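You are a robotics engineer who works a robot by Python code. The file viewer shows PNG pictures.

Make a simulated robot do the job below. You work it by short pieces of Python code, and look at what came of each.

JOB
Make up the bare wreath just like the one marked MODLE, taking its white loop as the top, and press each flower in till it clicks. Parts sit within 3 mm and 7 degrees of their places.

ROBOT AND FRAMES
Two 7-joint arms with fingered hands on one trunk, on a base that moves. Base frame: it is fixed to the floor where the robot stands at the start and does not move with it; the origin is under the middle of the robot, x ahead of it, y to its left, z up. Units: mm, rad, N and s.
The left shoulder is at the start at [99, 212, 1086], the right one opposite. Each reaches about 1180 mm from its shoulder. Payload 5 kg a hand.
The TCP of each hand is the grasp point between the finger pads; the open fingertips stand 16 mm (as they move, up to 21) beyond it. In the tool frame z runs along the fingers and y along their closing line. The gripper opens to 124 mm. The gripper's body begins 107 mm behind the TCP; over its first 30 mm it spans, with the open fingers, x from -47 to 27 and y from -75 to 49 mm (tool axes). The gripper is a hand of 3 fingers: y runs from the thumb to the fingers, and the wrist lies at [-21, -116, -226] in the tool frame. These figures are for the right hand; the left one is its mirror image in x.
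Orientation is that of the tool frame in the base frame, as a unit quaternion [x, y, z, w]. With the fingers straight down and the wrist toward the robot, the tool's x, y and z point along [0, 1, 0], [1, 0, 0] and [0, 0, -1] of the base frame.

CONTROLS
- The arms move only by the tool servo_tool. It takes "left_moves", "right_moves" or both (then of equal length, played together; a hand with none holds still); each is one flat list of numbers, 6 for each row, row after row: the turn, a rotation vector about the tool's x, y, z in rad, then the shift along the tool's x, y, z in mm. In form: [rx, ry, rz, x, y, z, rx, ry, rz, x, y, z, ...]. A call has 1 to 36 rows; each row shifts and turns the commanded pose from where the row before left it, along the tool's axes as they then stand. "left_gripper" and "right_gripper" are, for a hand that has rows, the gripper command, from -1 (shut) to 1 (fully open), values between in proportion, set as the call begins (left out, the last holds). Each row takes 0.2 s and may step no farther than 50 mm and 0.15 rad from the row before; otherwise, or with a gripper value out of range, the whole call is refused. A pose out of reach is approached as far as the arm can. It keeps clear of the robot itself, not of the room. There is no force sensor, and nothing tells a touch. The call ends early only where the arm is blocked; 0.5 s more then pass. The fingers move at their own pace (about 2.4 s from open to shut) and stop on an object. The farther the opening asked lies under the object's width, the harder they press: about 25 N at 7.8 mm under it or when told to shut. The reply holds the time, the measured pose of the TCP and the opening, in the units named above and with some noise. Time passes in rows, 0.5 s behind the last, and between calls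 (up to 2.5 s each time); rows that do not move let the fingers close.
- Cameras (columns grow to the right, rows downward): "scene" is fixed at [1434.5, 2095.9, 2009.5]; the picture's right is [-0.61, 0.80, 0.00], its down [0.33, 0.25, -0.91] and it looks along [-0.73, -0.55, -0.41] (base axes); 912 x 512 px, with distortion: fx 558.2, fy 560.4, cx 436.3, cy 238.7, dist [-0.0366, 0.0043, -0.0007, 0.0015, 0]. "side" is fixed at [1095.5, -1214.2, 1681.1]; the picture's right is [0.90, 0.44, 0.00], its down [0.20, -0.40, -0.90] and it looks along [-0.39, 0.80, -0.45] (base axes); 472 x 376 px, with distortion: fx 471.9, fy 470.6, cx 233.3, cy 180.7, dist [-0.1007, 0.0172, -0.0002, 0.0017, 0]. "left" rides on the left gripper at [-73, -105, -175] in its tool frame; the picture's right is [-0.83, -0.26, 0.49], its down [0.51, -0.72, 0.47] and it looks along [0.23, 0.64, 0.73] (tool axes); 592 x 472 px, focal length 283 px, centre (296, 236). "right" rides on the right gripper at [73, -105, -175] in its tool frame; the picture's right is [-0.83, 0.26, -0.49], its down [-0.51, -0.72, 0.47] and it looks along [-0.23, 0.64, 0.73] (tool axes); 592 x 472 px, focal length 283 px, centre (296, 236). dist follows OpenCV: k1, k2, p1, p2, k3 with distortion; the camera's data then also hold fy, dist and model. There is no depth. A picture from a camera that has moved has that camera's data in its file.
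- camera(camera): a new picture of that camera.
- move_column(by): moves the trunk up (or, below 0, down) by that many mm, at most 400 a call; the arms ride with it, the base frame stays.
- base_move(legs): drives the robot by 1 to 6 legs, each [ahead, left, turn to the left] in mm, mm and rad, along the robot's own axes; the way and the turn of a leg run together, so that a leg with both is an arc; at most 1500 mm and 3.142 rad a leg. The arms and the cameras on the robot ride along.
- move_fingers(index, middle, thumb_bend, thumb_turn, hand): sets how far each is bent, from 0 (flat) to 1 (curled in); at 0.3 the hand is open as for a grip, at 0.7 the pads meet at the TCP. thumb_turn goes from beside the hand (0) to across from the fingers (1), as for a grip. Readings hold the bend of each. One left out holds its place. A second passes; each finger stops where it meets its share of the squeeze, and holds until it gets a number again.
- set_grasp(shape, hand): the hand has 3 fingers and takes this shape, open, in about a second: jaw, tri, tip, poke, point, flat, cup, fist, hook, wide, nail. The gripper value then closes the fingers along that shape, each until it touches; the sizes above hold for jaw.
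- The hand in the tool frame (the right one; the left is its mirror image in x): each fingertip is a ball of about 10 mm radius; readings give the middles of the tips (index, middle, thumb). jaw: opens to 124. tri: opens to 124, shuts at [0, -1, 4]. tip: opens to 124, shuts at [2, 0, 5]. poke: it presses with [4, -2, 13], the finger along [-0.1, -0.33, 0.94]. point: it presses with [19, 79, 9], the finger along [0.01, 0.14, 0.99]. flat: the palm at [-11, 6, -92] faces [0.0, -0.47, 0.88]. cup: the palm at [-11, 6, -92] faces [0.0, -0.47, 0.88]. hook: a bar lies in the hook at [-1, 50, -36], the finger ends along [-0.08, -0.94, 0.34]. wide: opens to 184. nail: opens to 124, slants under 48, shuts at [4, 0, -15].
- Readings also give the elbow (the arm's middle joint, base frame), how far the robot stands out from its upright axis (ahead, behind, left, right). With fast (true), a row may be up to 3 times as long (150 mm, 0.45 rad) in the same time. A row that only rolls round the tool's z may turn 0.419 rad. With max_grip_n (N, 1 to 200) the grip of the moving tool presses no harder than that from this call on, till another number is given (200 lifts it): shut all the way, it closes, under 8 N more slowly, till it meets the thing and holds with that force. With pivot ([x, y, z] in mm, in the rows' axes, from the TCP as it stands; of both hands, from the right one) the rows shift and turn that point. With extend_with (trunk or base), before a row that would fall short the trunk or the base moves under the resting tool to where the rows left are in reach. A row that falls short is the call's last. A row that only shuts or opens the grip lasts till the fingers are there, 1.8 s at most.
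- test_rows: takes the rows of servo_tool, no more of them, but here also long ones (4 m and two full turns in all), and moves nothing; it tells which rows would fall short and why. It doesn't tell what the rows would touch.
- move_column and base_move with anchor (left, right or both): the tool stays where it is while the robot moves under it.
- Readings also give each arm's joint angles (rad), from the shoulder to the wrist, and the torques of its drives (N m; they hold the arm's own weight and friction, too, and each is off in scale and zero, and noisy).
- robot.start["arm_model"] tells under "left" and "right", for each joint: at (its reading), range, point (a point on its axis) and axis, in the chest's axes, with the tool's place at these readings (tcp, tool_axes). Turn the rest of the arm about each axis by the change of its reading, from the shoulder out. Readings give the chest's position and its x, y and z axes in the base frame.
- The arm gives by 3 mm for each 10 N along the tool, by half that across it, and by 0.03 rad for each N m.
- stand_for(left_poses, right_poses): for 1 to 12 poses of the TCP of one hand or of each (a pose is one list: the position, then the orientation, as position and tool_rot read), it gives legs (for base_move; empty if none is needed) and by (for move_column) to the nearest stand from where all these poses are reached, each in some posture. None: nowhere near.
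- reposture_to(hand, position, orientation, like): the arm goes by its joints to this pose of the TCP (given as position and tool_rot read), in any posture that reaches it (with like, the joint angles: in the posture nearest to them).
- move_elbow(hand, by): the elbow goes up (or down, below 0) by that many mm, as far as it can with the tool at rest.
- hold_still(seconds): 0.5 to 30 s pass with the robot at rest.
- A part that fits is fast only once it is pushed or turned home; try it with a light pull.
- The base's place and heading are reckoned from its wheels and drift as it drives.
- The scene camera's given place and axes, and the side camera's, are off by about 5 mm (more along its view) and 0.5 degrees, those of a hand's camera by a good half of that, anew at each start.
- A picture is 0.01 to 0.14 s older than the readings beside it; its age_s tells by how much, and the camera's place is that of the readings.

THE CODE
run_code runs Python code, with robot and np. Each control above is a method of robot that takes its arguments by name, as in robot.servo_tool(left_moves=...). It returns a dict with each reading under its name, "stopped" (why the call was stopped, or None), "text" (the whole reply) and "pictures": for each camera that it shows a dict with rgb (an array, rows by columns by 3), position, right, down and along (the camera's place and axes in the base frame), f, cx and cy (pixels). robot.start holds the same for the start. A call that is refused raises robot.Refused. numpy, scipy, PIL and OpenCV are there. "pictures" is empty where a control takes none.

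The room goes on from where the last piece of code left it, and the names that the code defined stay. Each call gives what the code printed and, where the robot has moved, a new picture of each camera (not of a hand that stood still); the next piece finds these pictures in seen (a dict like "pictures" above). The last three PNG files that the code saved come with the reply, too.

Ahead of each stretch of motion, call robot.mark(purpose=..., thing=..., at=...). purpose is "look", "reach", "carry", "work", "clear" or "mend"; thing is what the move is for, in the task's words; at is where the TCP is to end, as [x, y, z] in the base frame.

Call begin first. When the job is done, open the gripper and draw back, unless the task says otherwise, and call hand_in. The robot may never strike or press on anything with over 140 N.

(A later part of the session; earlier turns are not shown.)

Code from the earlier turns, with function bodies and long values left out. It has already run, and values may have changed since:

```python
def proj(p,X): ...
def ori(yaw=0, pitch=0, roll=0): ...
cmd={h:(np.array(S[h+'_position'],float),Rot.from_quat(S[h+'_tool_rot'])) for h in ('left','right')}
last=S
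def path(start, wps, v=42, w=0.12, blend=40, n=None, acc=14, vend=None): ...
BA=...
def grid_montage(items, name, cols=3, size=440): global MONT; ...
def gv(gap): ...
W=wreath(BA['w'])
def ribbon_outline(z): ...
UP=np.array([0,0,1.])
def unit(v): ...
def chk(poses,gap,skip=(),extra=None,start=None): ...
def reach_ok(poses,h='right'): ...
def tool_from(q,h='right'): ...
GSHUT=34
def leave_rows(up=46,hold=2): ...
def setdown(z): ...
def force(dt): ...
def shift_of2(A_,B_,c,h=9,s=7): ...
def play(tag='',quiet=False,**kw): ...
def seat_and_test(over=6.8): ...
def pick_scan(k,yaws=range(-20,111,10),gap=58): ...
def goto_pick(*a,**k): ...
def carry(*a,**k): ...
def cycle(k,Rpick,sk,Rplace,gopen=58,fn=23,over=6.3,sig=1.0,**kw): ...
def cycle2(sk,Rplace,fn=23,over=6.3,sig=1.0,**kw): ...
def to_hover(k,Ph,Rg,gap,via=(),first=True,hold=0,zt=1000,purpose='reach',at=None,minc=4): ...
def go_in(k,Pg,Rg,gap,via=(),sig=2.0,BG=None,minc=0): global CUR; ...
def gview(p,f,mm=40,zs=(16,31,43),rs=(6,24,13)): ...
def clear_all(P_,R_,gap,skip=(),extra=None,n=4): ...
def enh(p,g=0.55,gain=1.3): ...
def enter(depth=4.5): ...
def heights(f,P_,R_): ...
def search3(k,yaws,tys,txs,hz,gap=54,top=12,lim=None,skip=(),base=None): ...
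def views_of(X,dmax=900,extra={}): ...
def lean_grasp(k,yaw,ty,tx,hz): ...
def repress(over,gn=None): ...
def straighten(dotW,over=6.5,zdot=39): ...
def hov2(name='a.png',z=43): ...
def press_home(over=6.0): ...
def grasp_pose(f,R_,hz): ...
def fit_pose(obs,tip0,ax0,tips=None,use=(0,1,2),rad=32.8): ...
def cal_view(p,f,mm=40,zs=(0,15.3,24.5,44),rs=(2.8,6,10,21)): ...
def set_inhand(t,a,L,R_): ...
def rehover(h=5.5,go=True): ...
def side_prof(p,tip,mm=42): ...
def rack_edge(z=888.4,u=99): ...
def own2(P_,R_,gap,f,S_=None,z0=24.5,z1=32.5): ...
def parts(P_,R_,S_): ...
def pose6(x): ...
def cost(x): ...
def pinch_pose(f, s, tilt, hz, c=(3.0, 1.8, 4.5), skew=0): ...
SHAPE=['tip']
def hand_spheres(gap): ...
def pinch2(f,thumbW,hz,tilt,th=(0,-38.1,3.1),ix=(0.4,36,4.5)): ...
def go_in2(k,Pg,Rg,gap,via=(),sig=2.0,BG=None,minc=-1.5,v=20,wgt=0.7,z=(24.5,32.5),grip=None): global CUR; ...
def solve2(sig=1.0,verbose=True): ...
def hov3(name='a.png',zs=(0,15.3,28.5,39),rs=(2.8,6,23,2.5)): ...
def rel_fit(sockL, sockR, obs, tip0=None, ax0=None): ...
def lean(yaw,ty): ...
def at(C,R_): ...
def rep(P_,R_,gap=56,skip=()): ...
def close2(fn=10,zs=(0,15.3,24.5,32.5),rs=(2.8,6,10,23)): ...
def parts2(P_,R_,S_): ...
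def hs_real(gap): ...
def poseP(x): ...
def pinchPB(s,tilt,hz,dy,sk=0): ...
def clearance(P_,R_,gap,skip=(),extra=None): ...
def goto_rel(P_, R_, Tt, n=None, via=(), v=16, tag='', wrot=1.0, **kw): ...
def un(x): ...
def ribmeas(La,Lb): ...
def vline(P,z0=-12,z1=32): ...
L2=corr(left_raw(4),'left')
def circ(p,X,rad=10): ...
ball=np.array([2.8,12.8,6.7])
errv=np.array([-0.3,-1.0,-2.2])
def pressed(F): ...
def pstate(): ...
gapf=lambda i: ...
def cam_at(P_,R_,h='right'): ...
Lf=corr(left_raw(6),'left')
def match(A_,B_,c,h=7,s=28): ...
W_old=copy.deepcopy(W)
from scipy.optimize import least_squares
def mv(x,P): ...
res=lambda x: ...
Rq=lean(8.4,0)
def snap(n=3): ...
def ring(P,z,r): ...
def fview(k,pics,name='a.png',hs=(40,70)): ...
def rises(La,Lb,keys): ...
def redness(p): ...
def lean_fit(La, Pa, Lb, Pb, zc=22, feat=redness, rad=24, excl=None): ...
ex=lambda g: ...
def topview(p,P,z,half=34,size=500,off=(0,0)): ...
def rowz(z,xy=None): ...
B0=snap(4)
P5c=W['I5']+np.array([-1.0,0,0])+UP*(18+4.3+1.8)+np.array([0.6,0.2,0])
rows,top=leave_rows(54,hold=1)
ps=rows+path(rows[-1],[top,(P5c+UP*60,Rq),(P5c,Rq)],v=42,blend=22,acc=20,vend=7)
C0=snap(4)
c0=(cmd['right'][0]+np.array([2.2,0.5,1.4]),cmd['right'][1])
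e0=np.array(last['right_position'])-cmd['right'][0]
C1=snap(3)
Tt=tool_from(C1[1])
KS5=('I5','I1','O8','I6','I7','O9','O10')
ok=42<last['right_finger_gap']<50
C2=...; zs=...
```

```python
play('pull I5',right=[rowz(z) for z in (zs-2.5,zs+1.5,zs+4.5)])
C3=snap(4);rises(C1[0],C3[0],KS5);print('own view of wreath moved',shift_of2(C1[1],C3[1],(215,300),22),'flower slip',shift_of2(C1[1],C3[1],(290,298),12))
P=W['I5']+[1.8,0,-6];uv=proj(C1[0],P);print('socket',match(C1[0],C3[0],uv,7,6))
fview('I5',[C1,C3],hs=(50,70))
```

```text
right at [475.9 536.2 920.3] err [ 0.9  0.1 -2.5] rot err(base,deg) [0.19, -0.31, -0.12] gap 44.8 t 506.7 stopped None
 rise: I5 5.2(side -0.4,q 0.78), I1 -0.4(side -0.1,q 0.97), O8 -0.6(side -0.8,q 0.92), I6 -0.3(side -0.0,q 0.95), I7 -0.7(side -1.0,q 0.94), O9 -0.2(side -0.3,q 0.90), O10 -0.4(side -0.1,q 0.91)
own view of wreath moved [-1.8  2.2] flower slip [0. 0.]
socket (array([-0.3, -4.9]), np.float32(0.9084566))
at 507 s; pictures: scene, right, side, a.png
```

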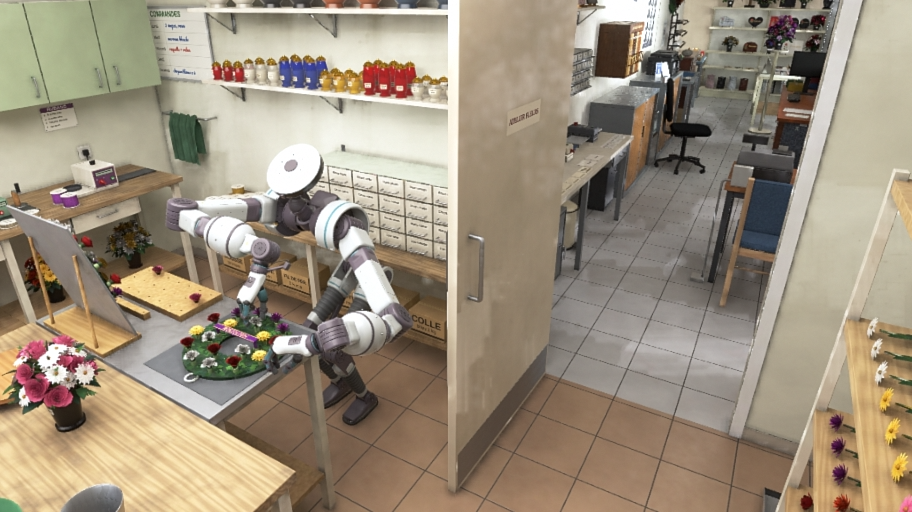

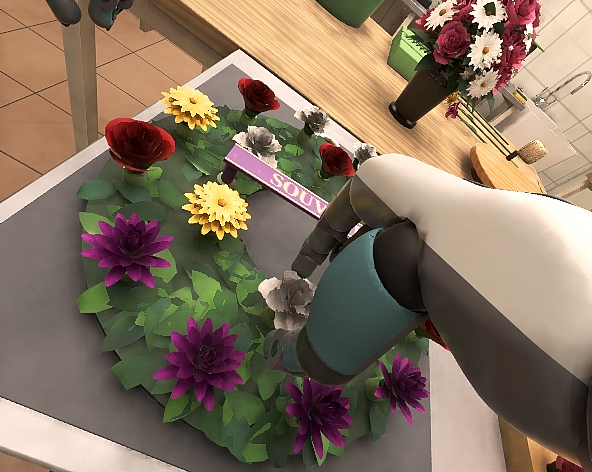

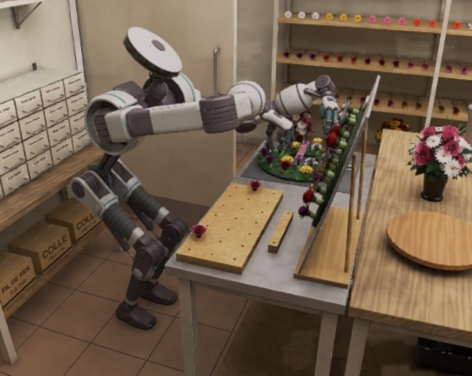

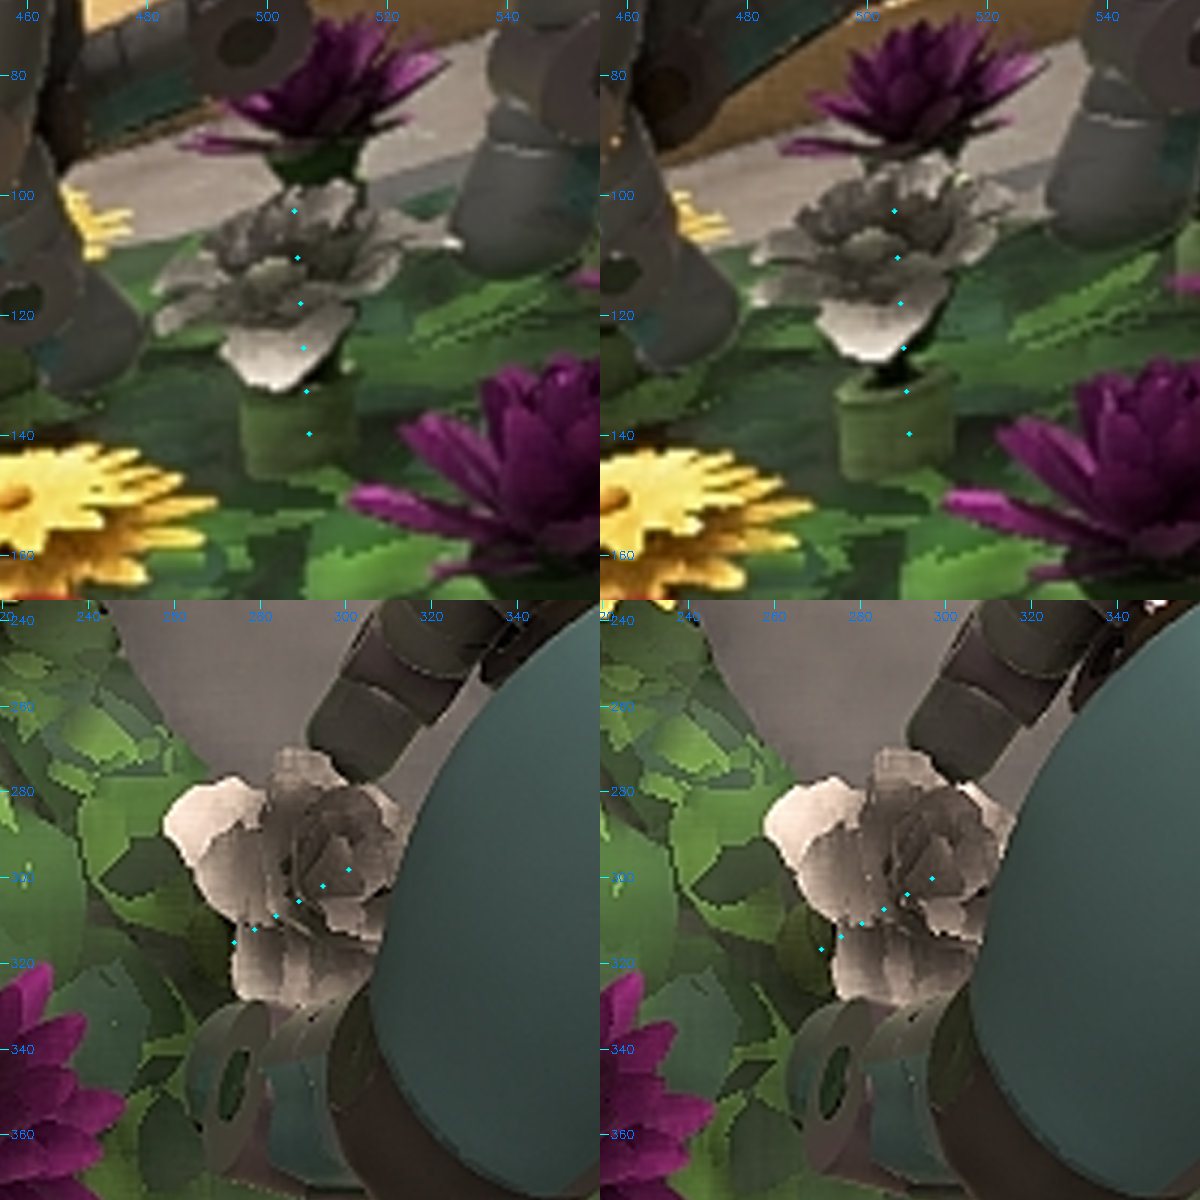

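```python
play('press I5',right=[rowz(z) for z in (zs+1,zs-3.2,zs-6,zs-7.6)])
print(last['right_fingertips'],'give',np.round(np.array(last['right_position'])-cmd['right'][0]-e0,1))
C4=snap(5);rises(C0[0],C4[0],KS5);print('own view of wreath moved',shift_of2(C1[1],C4[1],(215,300),22),'flower slip',shift_of2(C1[1],C4[1],(290,298),12))
print('earlier press: own view',shift_of2(C1[1],C2[1],(215,300),22),'flower',shift_of2(C1[1],C2[1],(290,298),12))
fview('I5',[C1,C2,C4],hs=(36,50))
```

```text
right at [475.9 536.7 912.9] err [0.9 0.6 2.2] rot err(base,deg) [0.27, -0.39, -0.12] gap 45.2 t 507.6 stopped None
[[1.5, 31.5, 5.0], [-11.5, -3.1, -70.1], [-0.1, -34.1, 2.7]] give [-0.3  2.1  5. ]
 rise: I5 -0.9(side -1.0,q 0.87), I1 -0.5(side -0.3,q 0.95), O8 -0.7(side -0.9,q 0.93), I6 -0.8(side -1.0,q 0.98), I7 -0.8(side -1.2,q 0.97), O9 -0.8(side -0.9,q 0.96), O10 -0.6(side -1.2,q 0.95)
own view of wreath moved [ 0.8 -0. ] flower slip [ 0.9 -0.2]
earlier press: own view [ 0.6 -0. ] flower [ 0.7 -0.2]
at 508 s; pictures: scene, right, side, a.png
```

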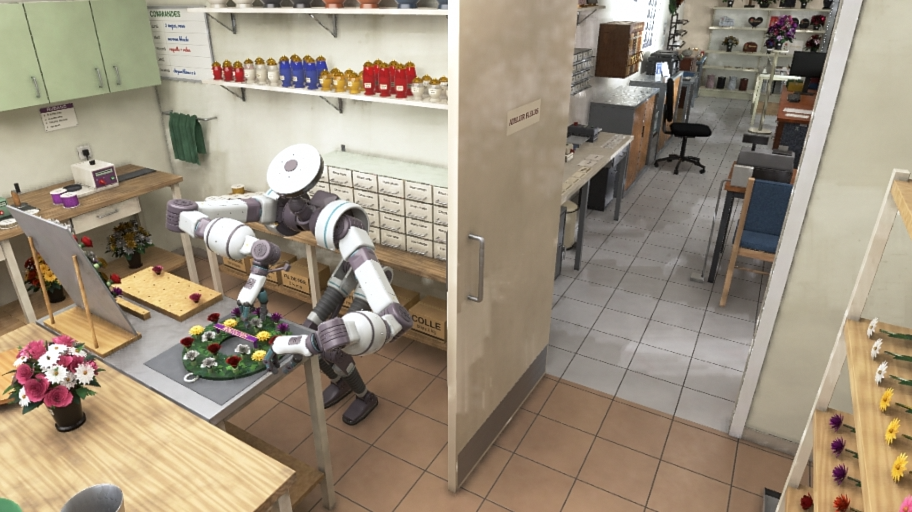

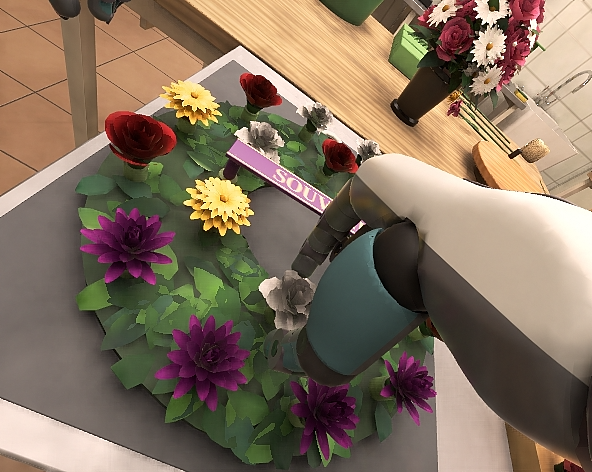

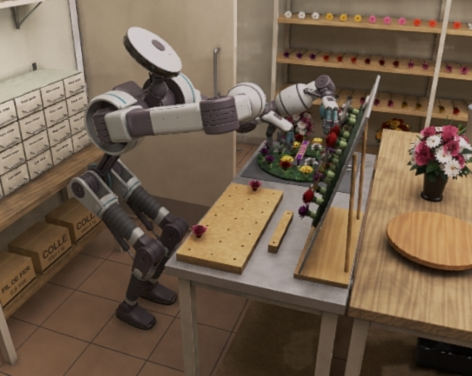

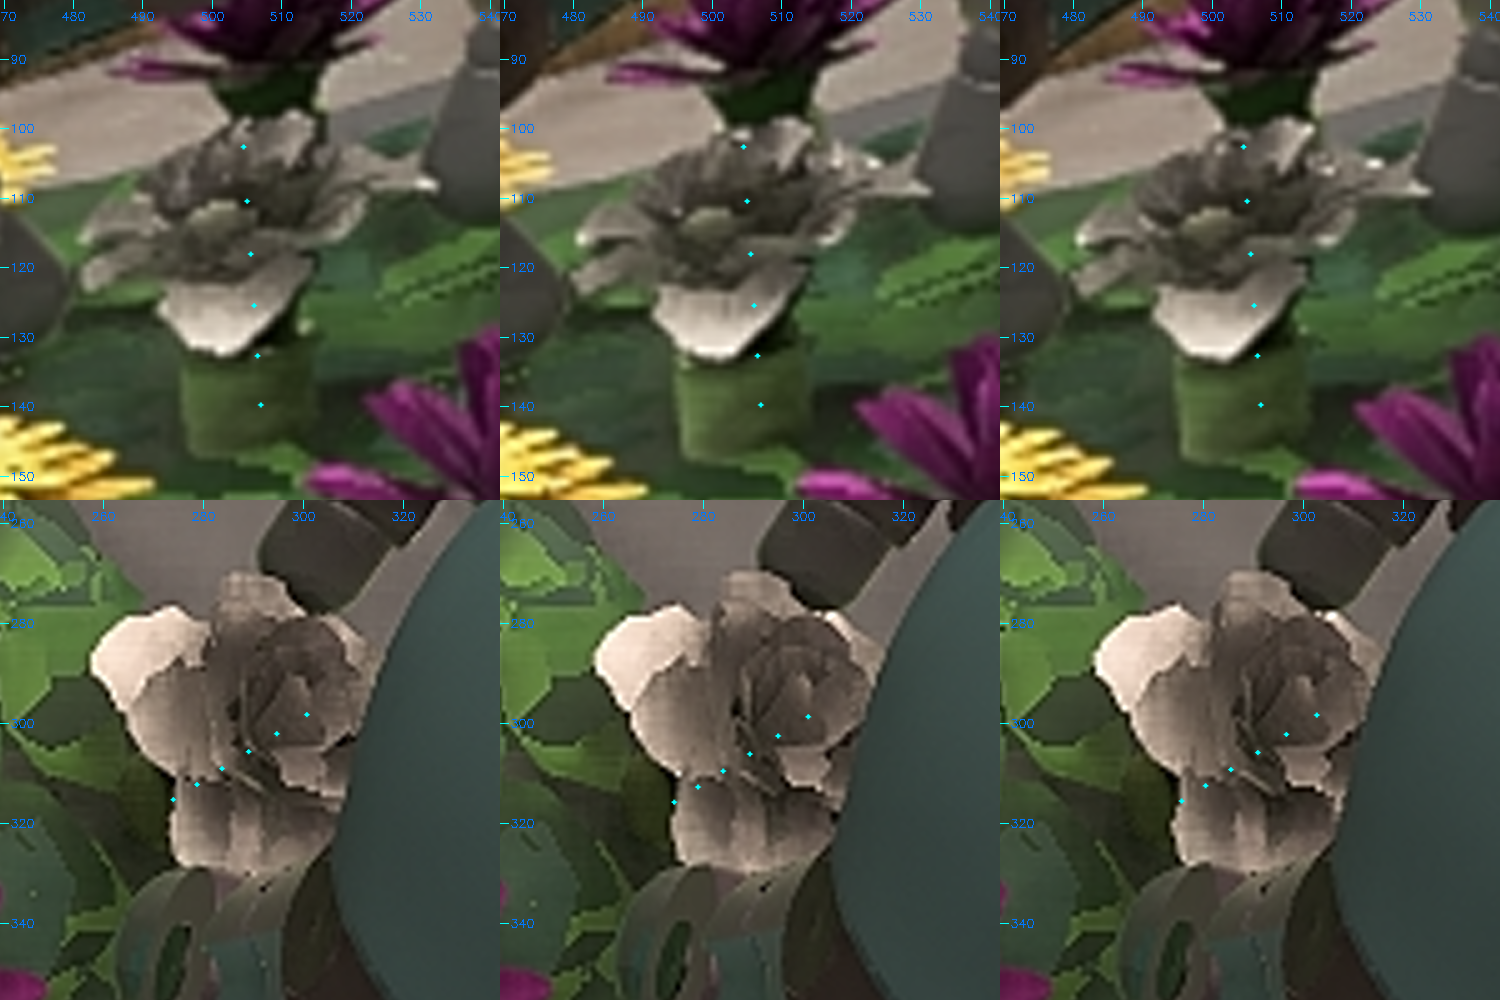

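```python
play('pull I5',right=[rowz(z) for z in (zs-3.5,zs-0.5,zs+1.6)])
C5=snap(5);rises(C1[0],C5[0],KS5);print('own view of wreath moved',shift_of2(C1[1],C5[1],(215,300),22),'flower slip',shift_of2(C1[1],C5[1],(290,298),12))
fview('I5',[C1,C5],hs=(36,50))
```

```text
right at [476.  536.  914.7] err [ 1.  -0.1 -5.2] rot err(base,deg) [0.26, -0.22, -0.05] gap 44.8 t 508.7 stopped None
 rise: I5 0.4(side -0.3,q 0.87), I1 0.3(side -0.2,q 0.98), O8 0.5(side 0.2,q 0.90), I6 0.4(side -0.3,q 0.95), I7 0.3(side -0.1,q 0.97), O9 0.4(side -0.0,q 0.93), O10 0.3(side -0.0,q 0.95)
own view of wreath moved [0.1 0.2] flower slip [0.  0.1]
at 509 s; pictures: scene, side, a.png
```

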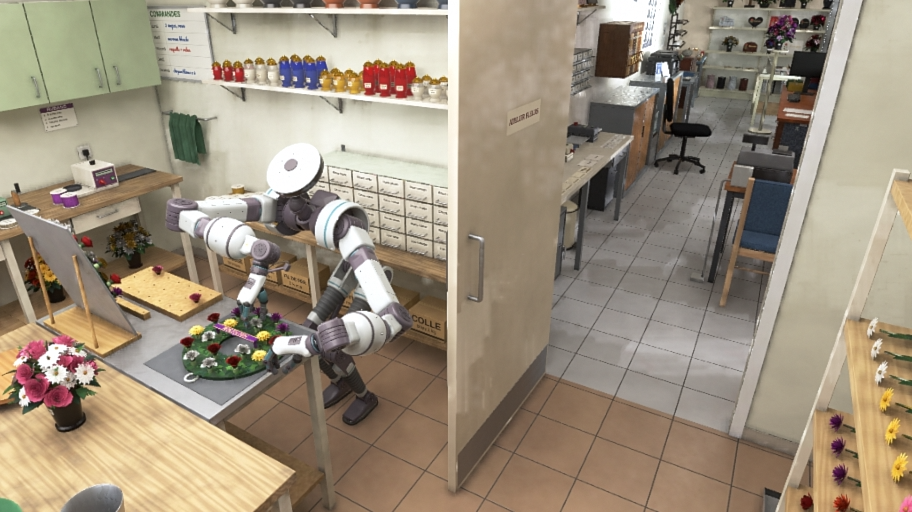

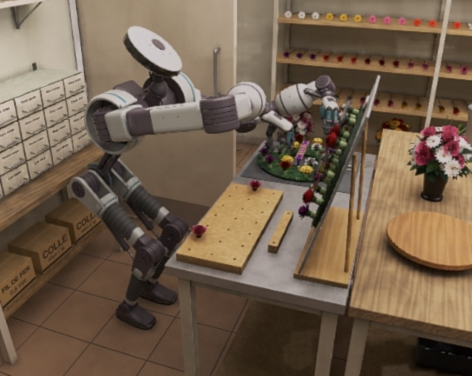

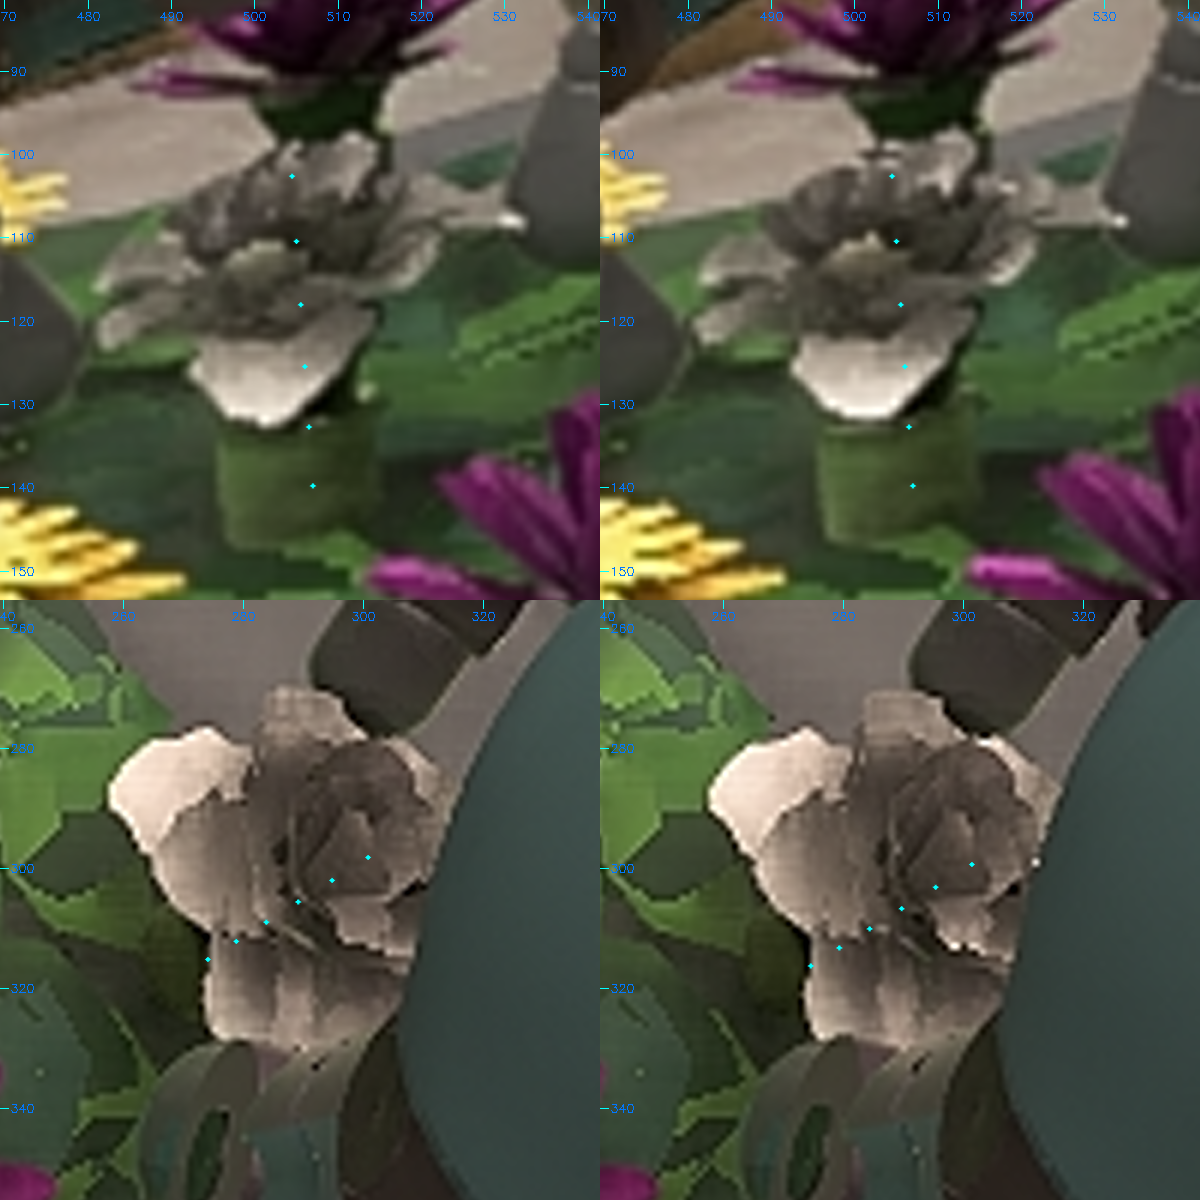

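```python
robot.mark(purpose='clear',thing='grey flower',at=(cmd['right'][0]+UP*70).tolist())
setdown(zs-0.8)
rows,top=leave_rows(72,hold=1)
ps=rows+path(rows[-1],[top],v=30,acc=22,vend=18)
print(len(ps),chk(ps,62,skip=('I5',)))
play('let go',right=ps,right_gripper=gv(62))
D0=snap(6)
KA=('O1','O2','O4','O5','O6','O8','O9','O10','O11','O12','I1','I2','I4','I5','I6','I7','I8')
rises(Lf,D0[0],KA)
grid_montage([(D0[0],tuple(proj(D0[0],W[k]+[0,0,14])),30,proj(D0[0],vline(W[k]))) for k in('I5','I1','I7','I3')],'a.png',cols=2,size=520)
```

```text
6 (9.8, 'O7', 0)
right at [476.5 535.6 987. ] err [ 1.5 -0.5 -2.5] rot err(base,deg) [0.27, -0.39, -0.05] gap 62.2 t 511.9 stopped None
 rise: O1 -0.3(side -2.1,q 0.90), O2 0.2(side -1.8,q 0.97), O4 -0.2(side -1.4,q 0.96), O5 -0.2(side -2.5,q 0.91), O6 -0.6(side -2.3,q 0.94), O8 -0.2(side -1.8,q 0.93), O9 0.2(side -1.4,q 0.85), O10 0.2(side -1.1,q 0.94), O11 0.3(side -1.2,q 0.92), O12 -0.1(side -1.7,q 0.90), I1 -1.3(side -1.4,q 0.95), I2 -0.2(side -1.4,q 0.83), I4 -0.6(side -2.9,q 0.94), I5 -0.5(side -2.1,q 0.89), I6 0.0(side -1.2,q 0.97), I7 0.2(side -1.3,q 0.95), I8 0.1(side -1.5,q 0.92)
at 512 s; pictures: scene, right, side, a.png
```

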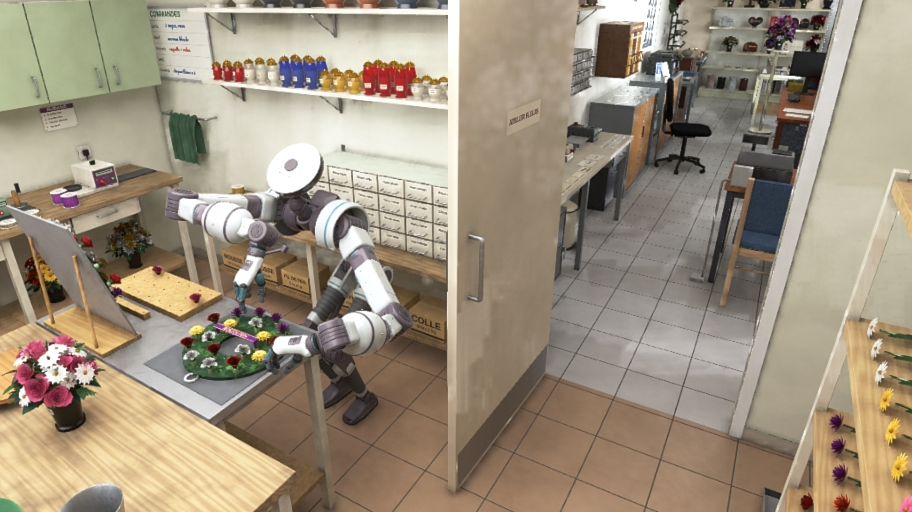

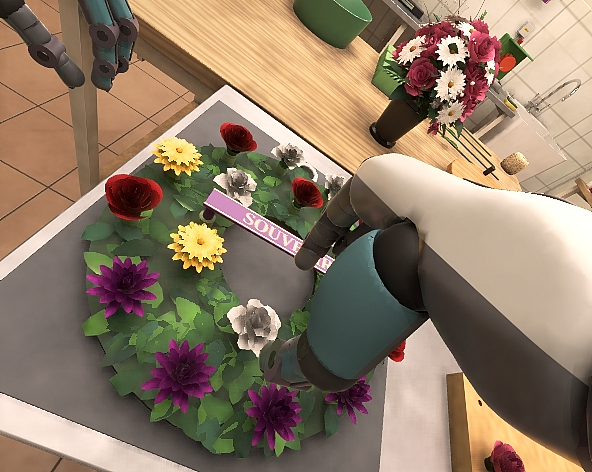

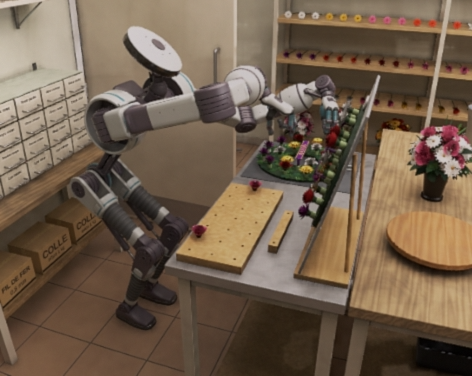

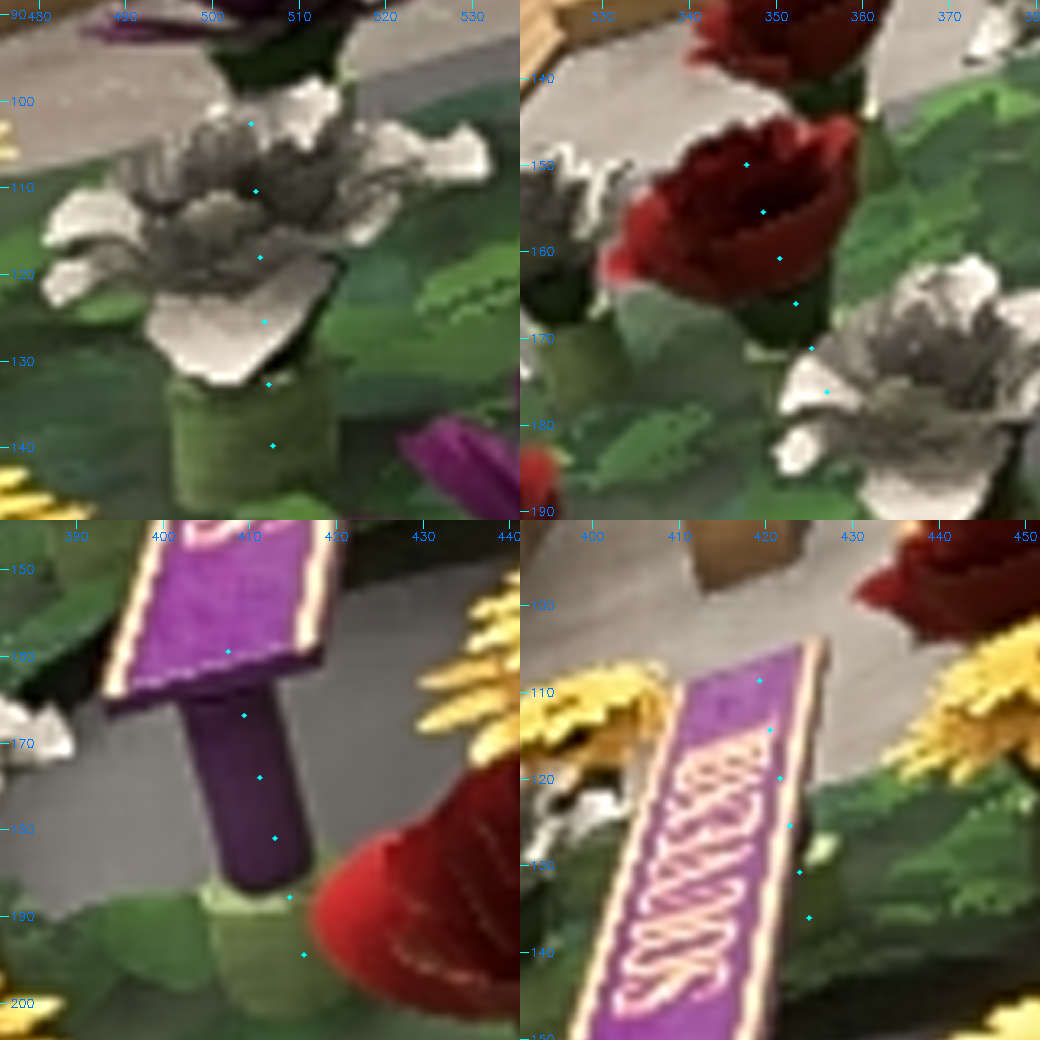

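```python
obs=[]
for k in ('O2','O4','O5','O6','O8','O9','O10','O11','O12','I4','I5','I6','I8','I7'):
    P=W[k]+[0,0,24];uv=proj(Lf,P);s,q=match(Lf,D0[0],uv,12,8);obs.append((k,P,uv+s))
c_=(W['I3']+W['I7'])/2
o=least_squares(lambda x:np.concatenate([proj(D0[0],mv(x,P))-uv for k,P,uv in obs]),[1,0,0],loss='soft_l1',f_scale=0.5);print(o.x)
for k in W: W[k]=mv(o.x,W[k])
BA['w'][:2]=(W['I3'][:2]+W['I7'][:2])/2;BA['w'][3]+=np.radians(o.x[2])
hdir=unit(W['I7']-W['I3']);yawr=np.degrees(np.arctan2(hdir[1],hdir[0]));print(W['I7'],W['I3'],yawr)
Rp_=ori(yawr,17)
def touch(X): return X+UP*42-Rp_.apply(ball)-errv+np.array([-0.5,0,-1.2])
XS=W['I7']-hdir*5;XR=W['I3']+hdir*7
PS,PR=touch(XS),touch(XR)
ps=path(cmd['right'],[(PS+UP*40,Rp_)],v=42,w=0.145,acc=20,vend=14)
print(len(ps),chk(ps,62),reach_ok(ps+[(PS-UP*10,Rp_),(PS+UP*25,Rp_),(PR+UP*25,Rp_),(PR-UP*10,Rp_)]))
grid_montage([(p,tuple(proj(p,W['I7']+[0,0,25])),45,proj(p,ribbon_outline(32)),proj(p,vline(W['I7']))) for p in D0],'a.png',cols=2,size=640)
```

```text
[1.5 0.1 0.2]
[554.7 640.2 892.8] [582.4 458.8 892.8] 98.65883731144635
13 (24.9, 'ribbon', 12) True
at 512 s; pictures: scene, side, a.png
```

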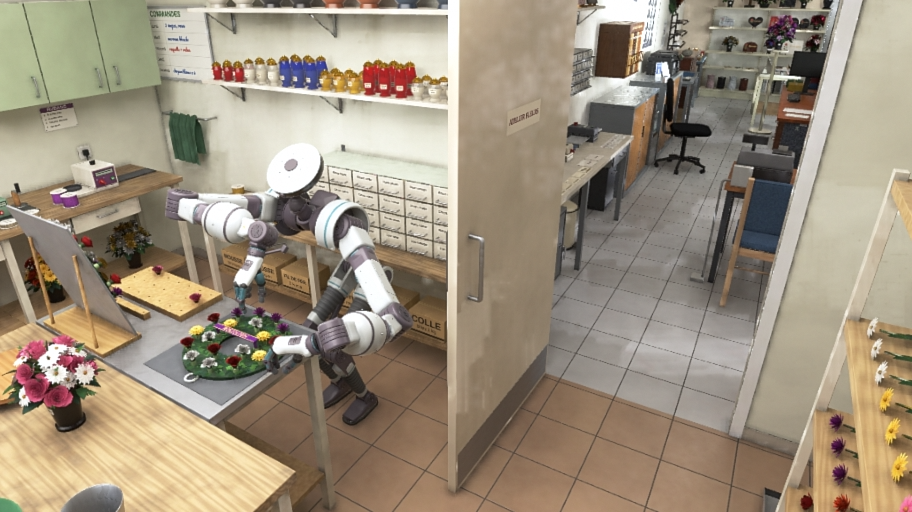

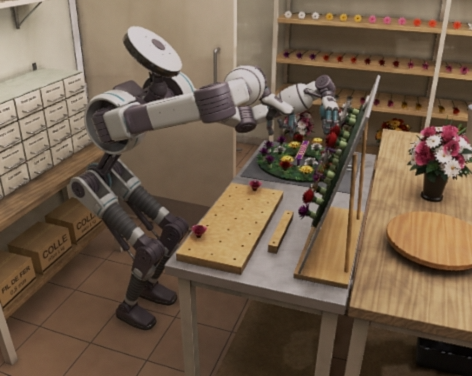

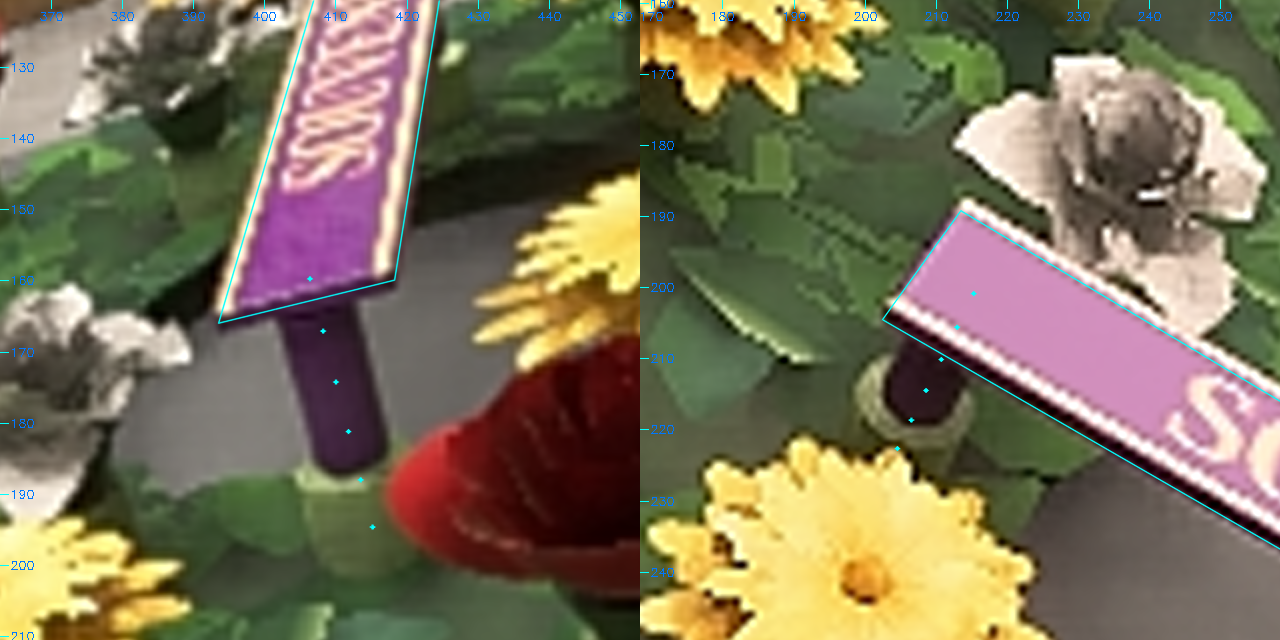

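```python
robot.mark(purpose='reach',thing='ribbon',at=PS.tolist())
r=robot.set_grasp(shape='poke',hand='right');SHAPE[0]='poke';print(r['right_fingertips'])
ps=path(cmd['right'],[(PS+UP*34,Rp_),(PS+UP*5,Rp_)],v=42,w=0.145,blend=14,acc=20,vend=9)
play('over S',right=ps,max_grip_n=200)
E0=snap(4);Tt=tool_from(E0[1]);tip=Tt[0]+Tt[1].apply(last['right_fingertips'][0]);print(last['right_fingertips'],'tip - peg',np.round(tip-W['I7'],1),'across %.1f'%((tip-W['I7'])@np.cross(hdir,UP)))
tq0=np.array(last['right_joint torques']);eS=np.array(last['right_position'])-cmd['right'][0]
grid_montage([(p,tuple(proj(p,W['I7']+[0,0,32])),45,proj(p,ribbon_outline(32)),proj(p,vline(XS)),circ(p,tip)) for p in E0],'a.png',cols=2,size=640)
```

```text
[[4.1, 4.2, 5.6], [-13.0, -3.6, -50.1], [15.6, -1.0, -44.7]]
right at [561.1 621.6 940.8] err [ 0.9 -1.1 -2.7] rot err(base,deg) [0.31, -0.1, -0.1] gap 0.1 t 517.0 stopped None
[[4.7, 0.7, 4.3], [-13.0, -4.9, -56.5], [8.8, -5.4, -49.6]] tip - peg [  0.3 -16.9  43.7] across -2.3
at 517 s; pictures: scene, right, side, a.png
```

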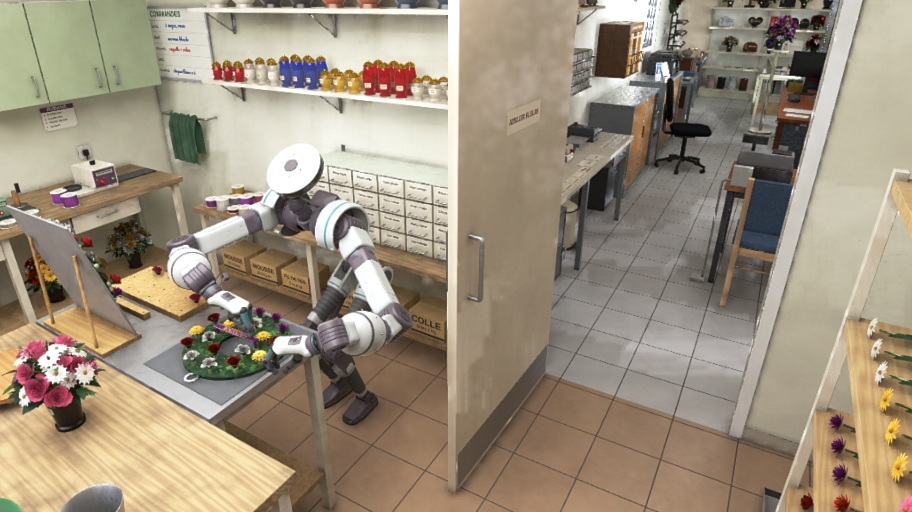

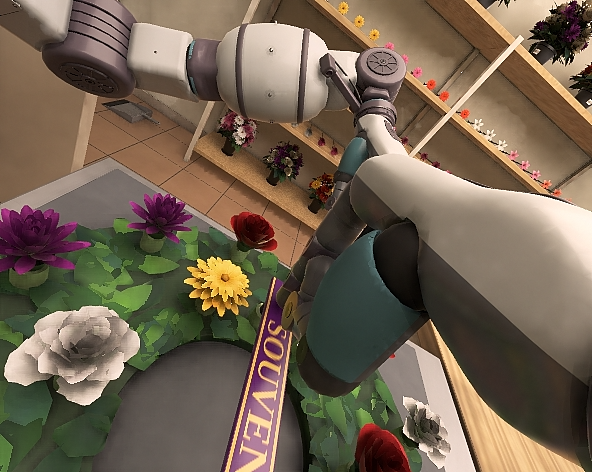

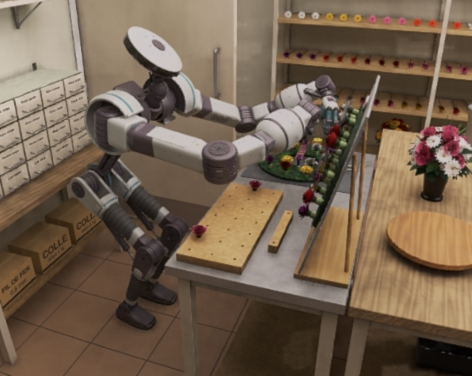

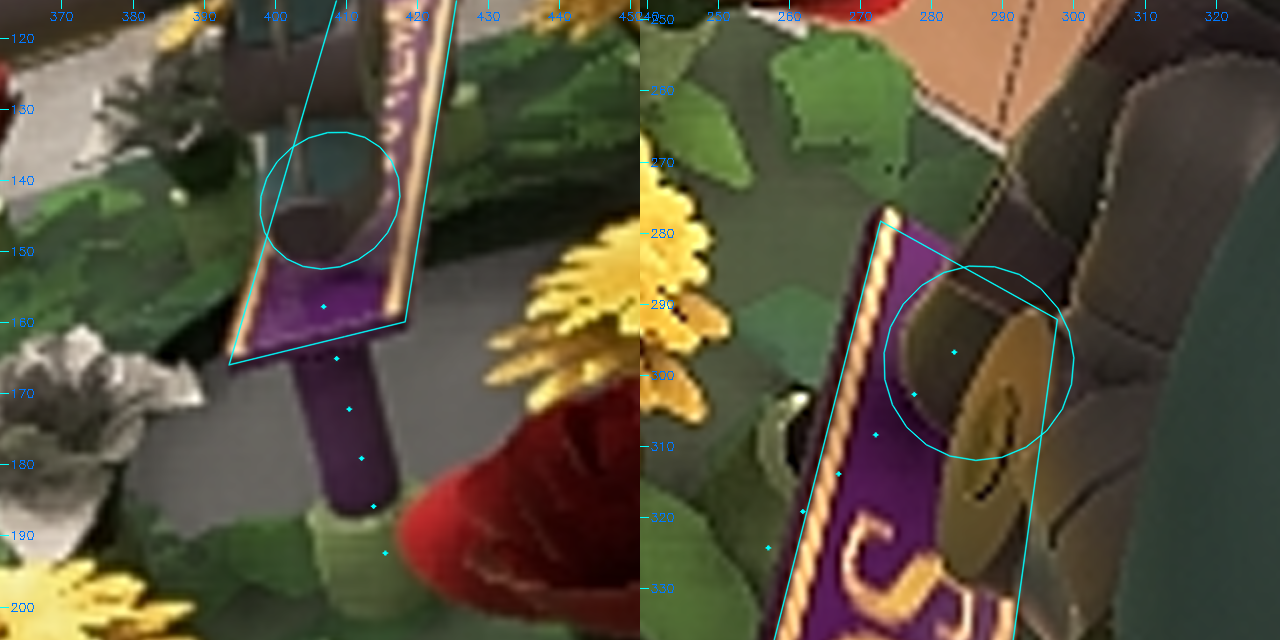

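```python
acr=np.cross(hdir,UP)
c0=cmd['right'];PS=c0[0]+hdir*10+acr*1.9-UP*2.4
def prs(P0,F): return (P0+F*(0.03*hdir-0.287*UP),Rp_)
robot.mark(purpose='work',thing='ribbon',at=prs(PS,0)[0].tolist())
play('press S',right=[(PS+UP*2.4,Rp_)]+[prs(PS,F) for F in (0,12,24,34)])
E1=snap(4);Tt=tool_from(E1[1]);tip=Tt[0]+Tt[1].apply(last['right_fingertips'][0]);print(last['right_fingertips'],'tip - peg',np.round(tip-W['I7'],1),'across %.1f'%((tip-W['I7'])@acr),'give',np.round(np.array(last['right_position'])-cmd['right'][0]-eS,1),'F',np.round(force(np.array(last['right_joint torques'])-tq0),1))
rises(E0[0],E1[0],('I8','I6','O9','O10','O11','I5'))
for nm,P in (('S end',W['I7']+hdir*9+[0,0,30]),('S post',W['I7']+[0,0,10]),('S socket',W['I7']+[0,0,-5])): print(nm,np.round(match(E0[0],E1[0],proj(E0[0],P),6,5)[0],1))
grid_montage([(p,tuple(proj(p,W['I7']+[0,0,22])),32,proj(p,ribbon_outline(32)),proj(p,vline(W['I7']))) for p in (E0[0],E1[0])],'a.png',cols=2,size=640)
```

```text
right at [561.3 633.  938.3] err [ 0.9 -0.9  6.9] rot err(base,deg) [0.78, -0.16, -0.22] gap 0.1 t 518.5 stopped None
[[4.0, 1.3, 3.2], [-13.0, -4.9, -56.5], [8.9, -4.5, -50.3]] tip - peg [ 1.2 -5.9 41.7] across 0.3 give [-0.   0.2  9.7] F [ 1.4 -2.4 13.4]
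 rise: I8 -1.1(side -1.8,q 0.91), I6 -1.1(side -1.2,q 0.97), O9 -1.3(side -1.9,q 0.89), O10 -1.0(side -1.6,q 0.92), O11 -0.8(side -1.7,q 0.91), I5 -1.1(side -1.4,q 0.93)
S end [-1.   2.1]
S post [-1.1  1.9]
S socket [-1.   1.3]
at 519 s; pictures: scene, right, side, a.png
```

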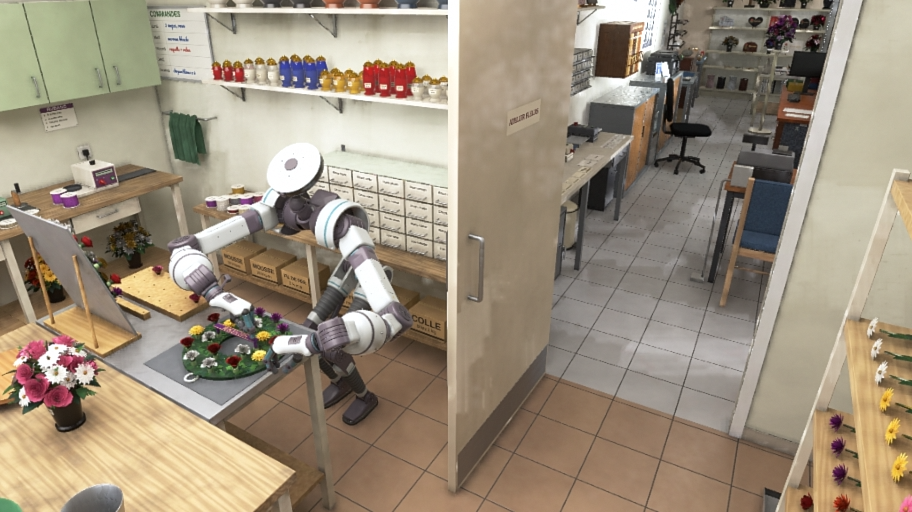

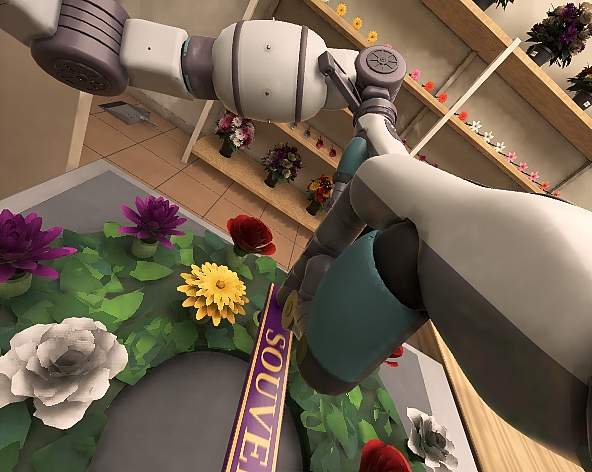

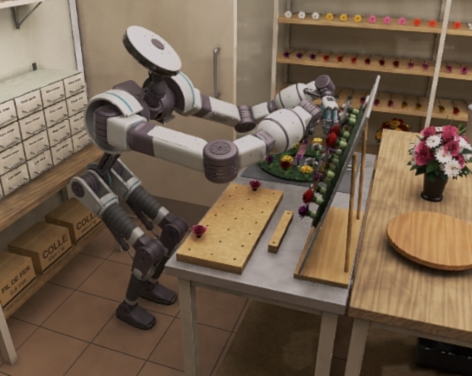

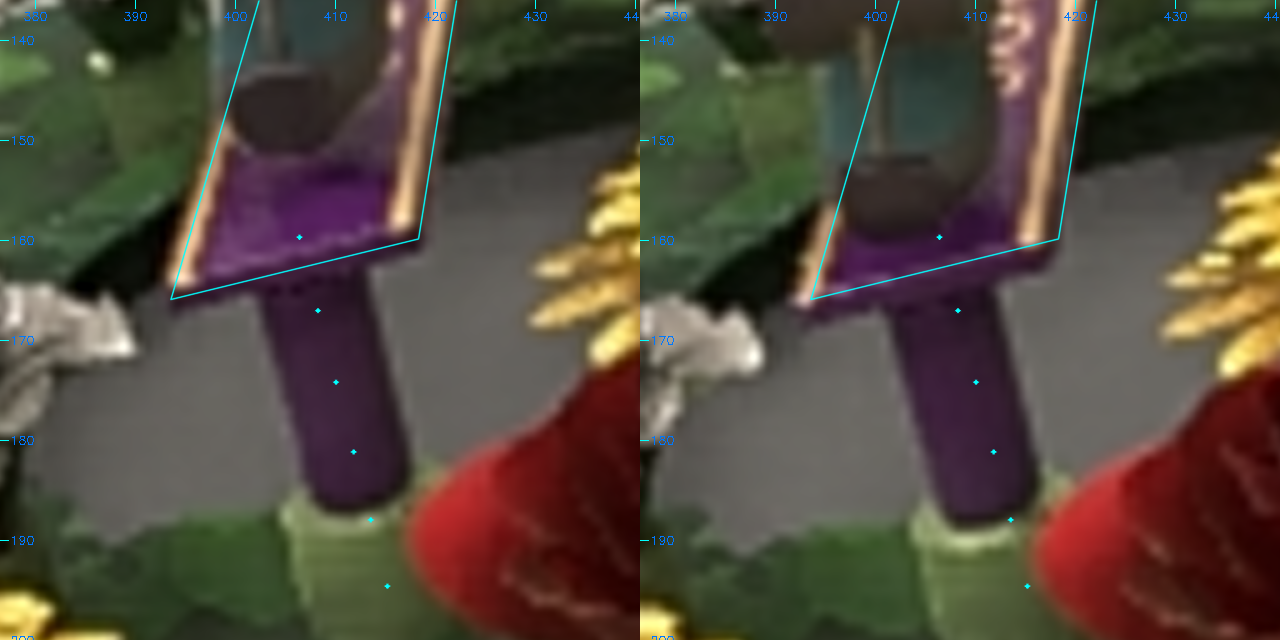

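```python
L_=np.linalg.norm(W['I7']-W['I3'])
PR=PS-hdir*(L_-12)+acr*0.3
up_=[prs(PS,16),prs(PS,0)]
ps=up_+path(up_[-1],[(PS+UP*24,Rp_),(PR+UP*24,Rp_),(PR+UP*3,Rp_)],v=40,blend=14,acc=14,vend=8)
for p,r in ps: print(np.round(p-PR,1))
print(reach_ok(ps+[prs(PR,34)]))
robot.mark(purpose='reach',thing='ribbon',at=PR.tolist())
play('over R',right=ps)
F0=snap(4);Tt=tool_from(F0[1]);tip=Tt[0]+Tt[1].apply(last['right_fingertips'][0]);print(last['right_fingertips'],'tip - peg',np.round(tip-W['I3'],1),'across %.1f'%((tip-W['I3'])@acr))
tq0=np.array(last['right_joint torques']);eS=np.array(last['right_position'])-cmd['right'][0]
for nm,P in (('S end',W['I7']+hdir*9+[0,0,30]),('S post',W['I7']+[0,0,10]),('S socket',W['I7']+[0,0,-5])): print(nm,np.round(match(D0[0],F0[0],proj(E0[0],P),6,5)[0],1))
grid_montage([(p,tuple(proj(p,W['I3']+[0,0,28])),h,proj(p,ribbon_outline(32)),proj(p,vline(W['I3'])),circ(p,tip)) for p,h in zip(F0,(32,50))],'a.png',cols=2,size=640)
```

```text
[-26.2 170.1  -4.6]
[-26.1 169.6   0. ]
[-26.1 169.5  12.5]
[-24.1 156.1  24. ]
[-18.6 120.8  24. ]
[-13.2  85.4  24. ]
[-7.7 50.  24. ]
[-3.3 21.7 24. ]
[-0.6  3.8 20.6]
[ 0.  -0.  10.2]
[0. 0. 3.]
True
right at [587.9 463.8 941.1] err [ 1.2  0.5 -3. ] rot err(base,deg) [0.2, -0.22, -0.11] gap 0.1 t 521.2 stopped None
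[[4.0, 1.3, 3.2], [-13.0, -4.9, -56.5], [8.9, -4.5, -50.3]] tip - peg [-0.   5.1 46. ] across 0.8
S end [0.1 0.4]
S post [-1.1 -1.6]
S socket [-0.4  0.2]
at 521 s; pictures: scene, right, side, a.png
```

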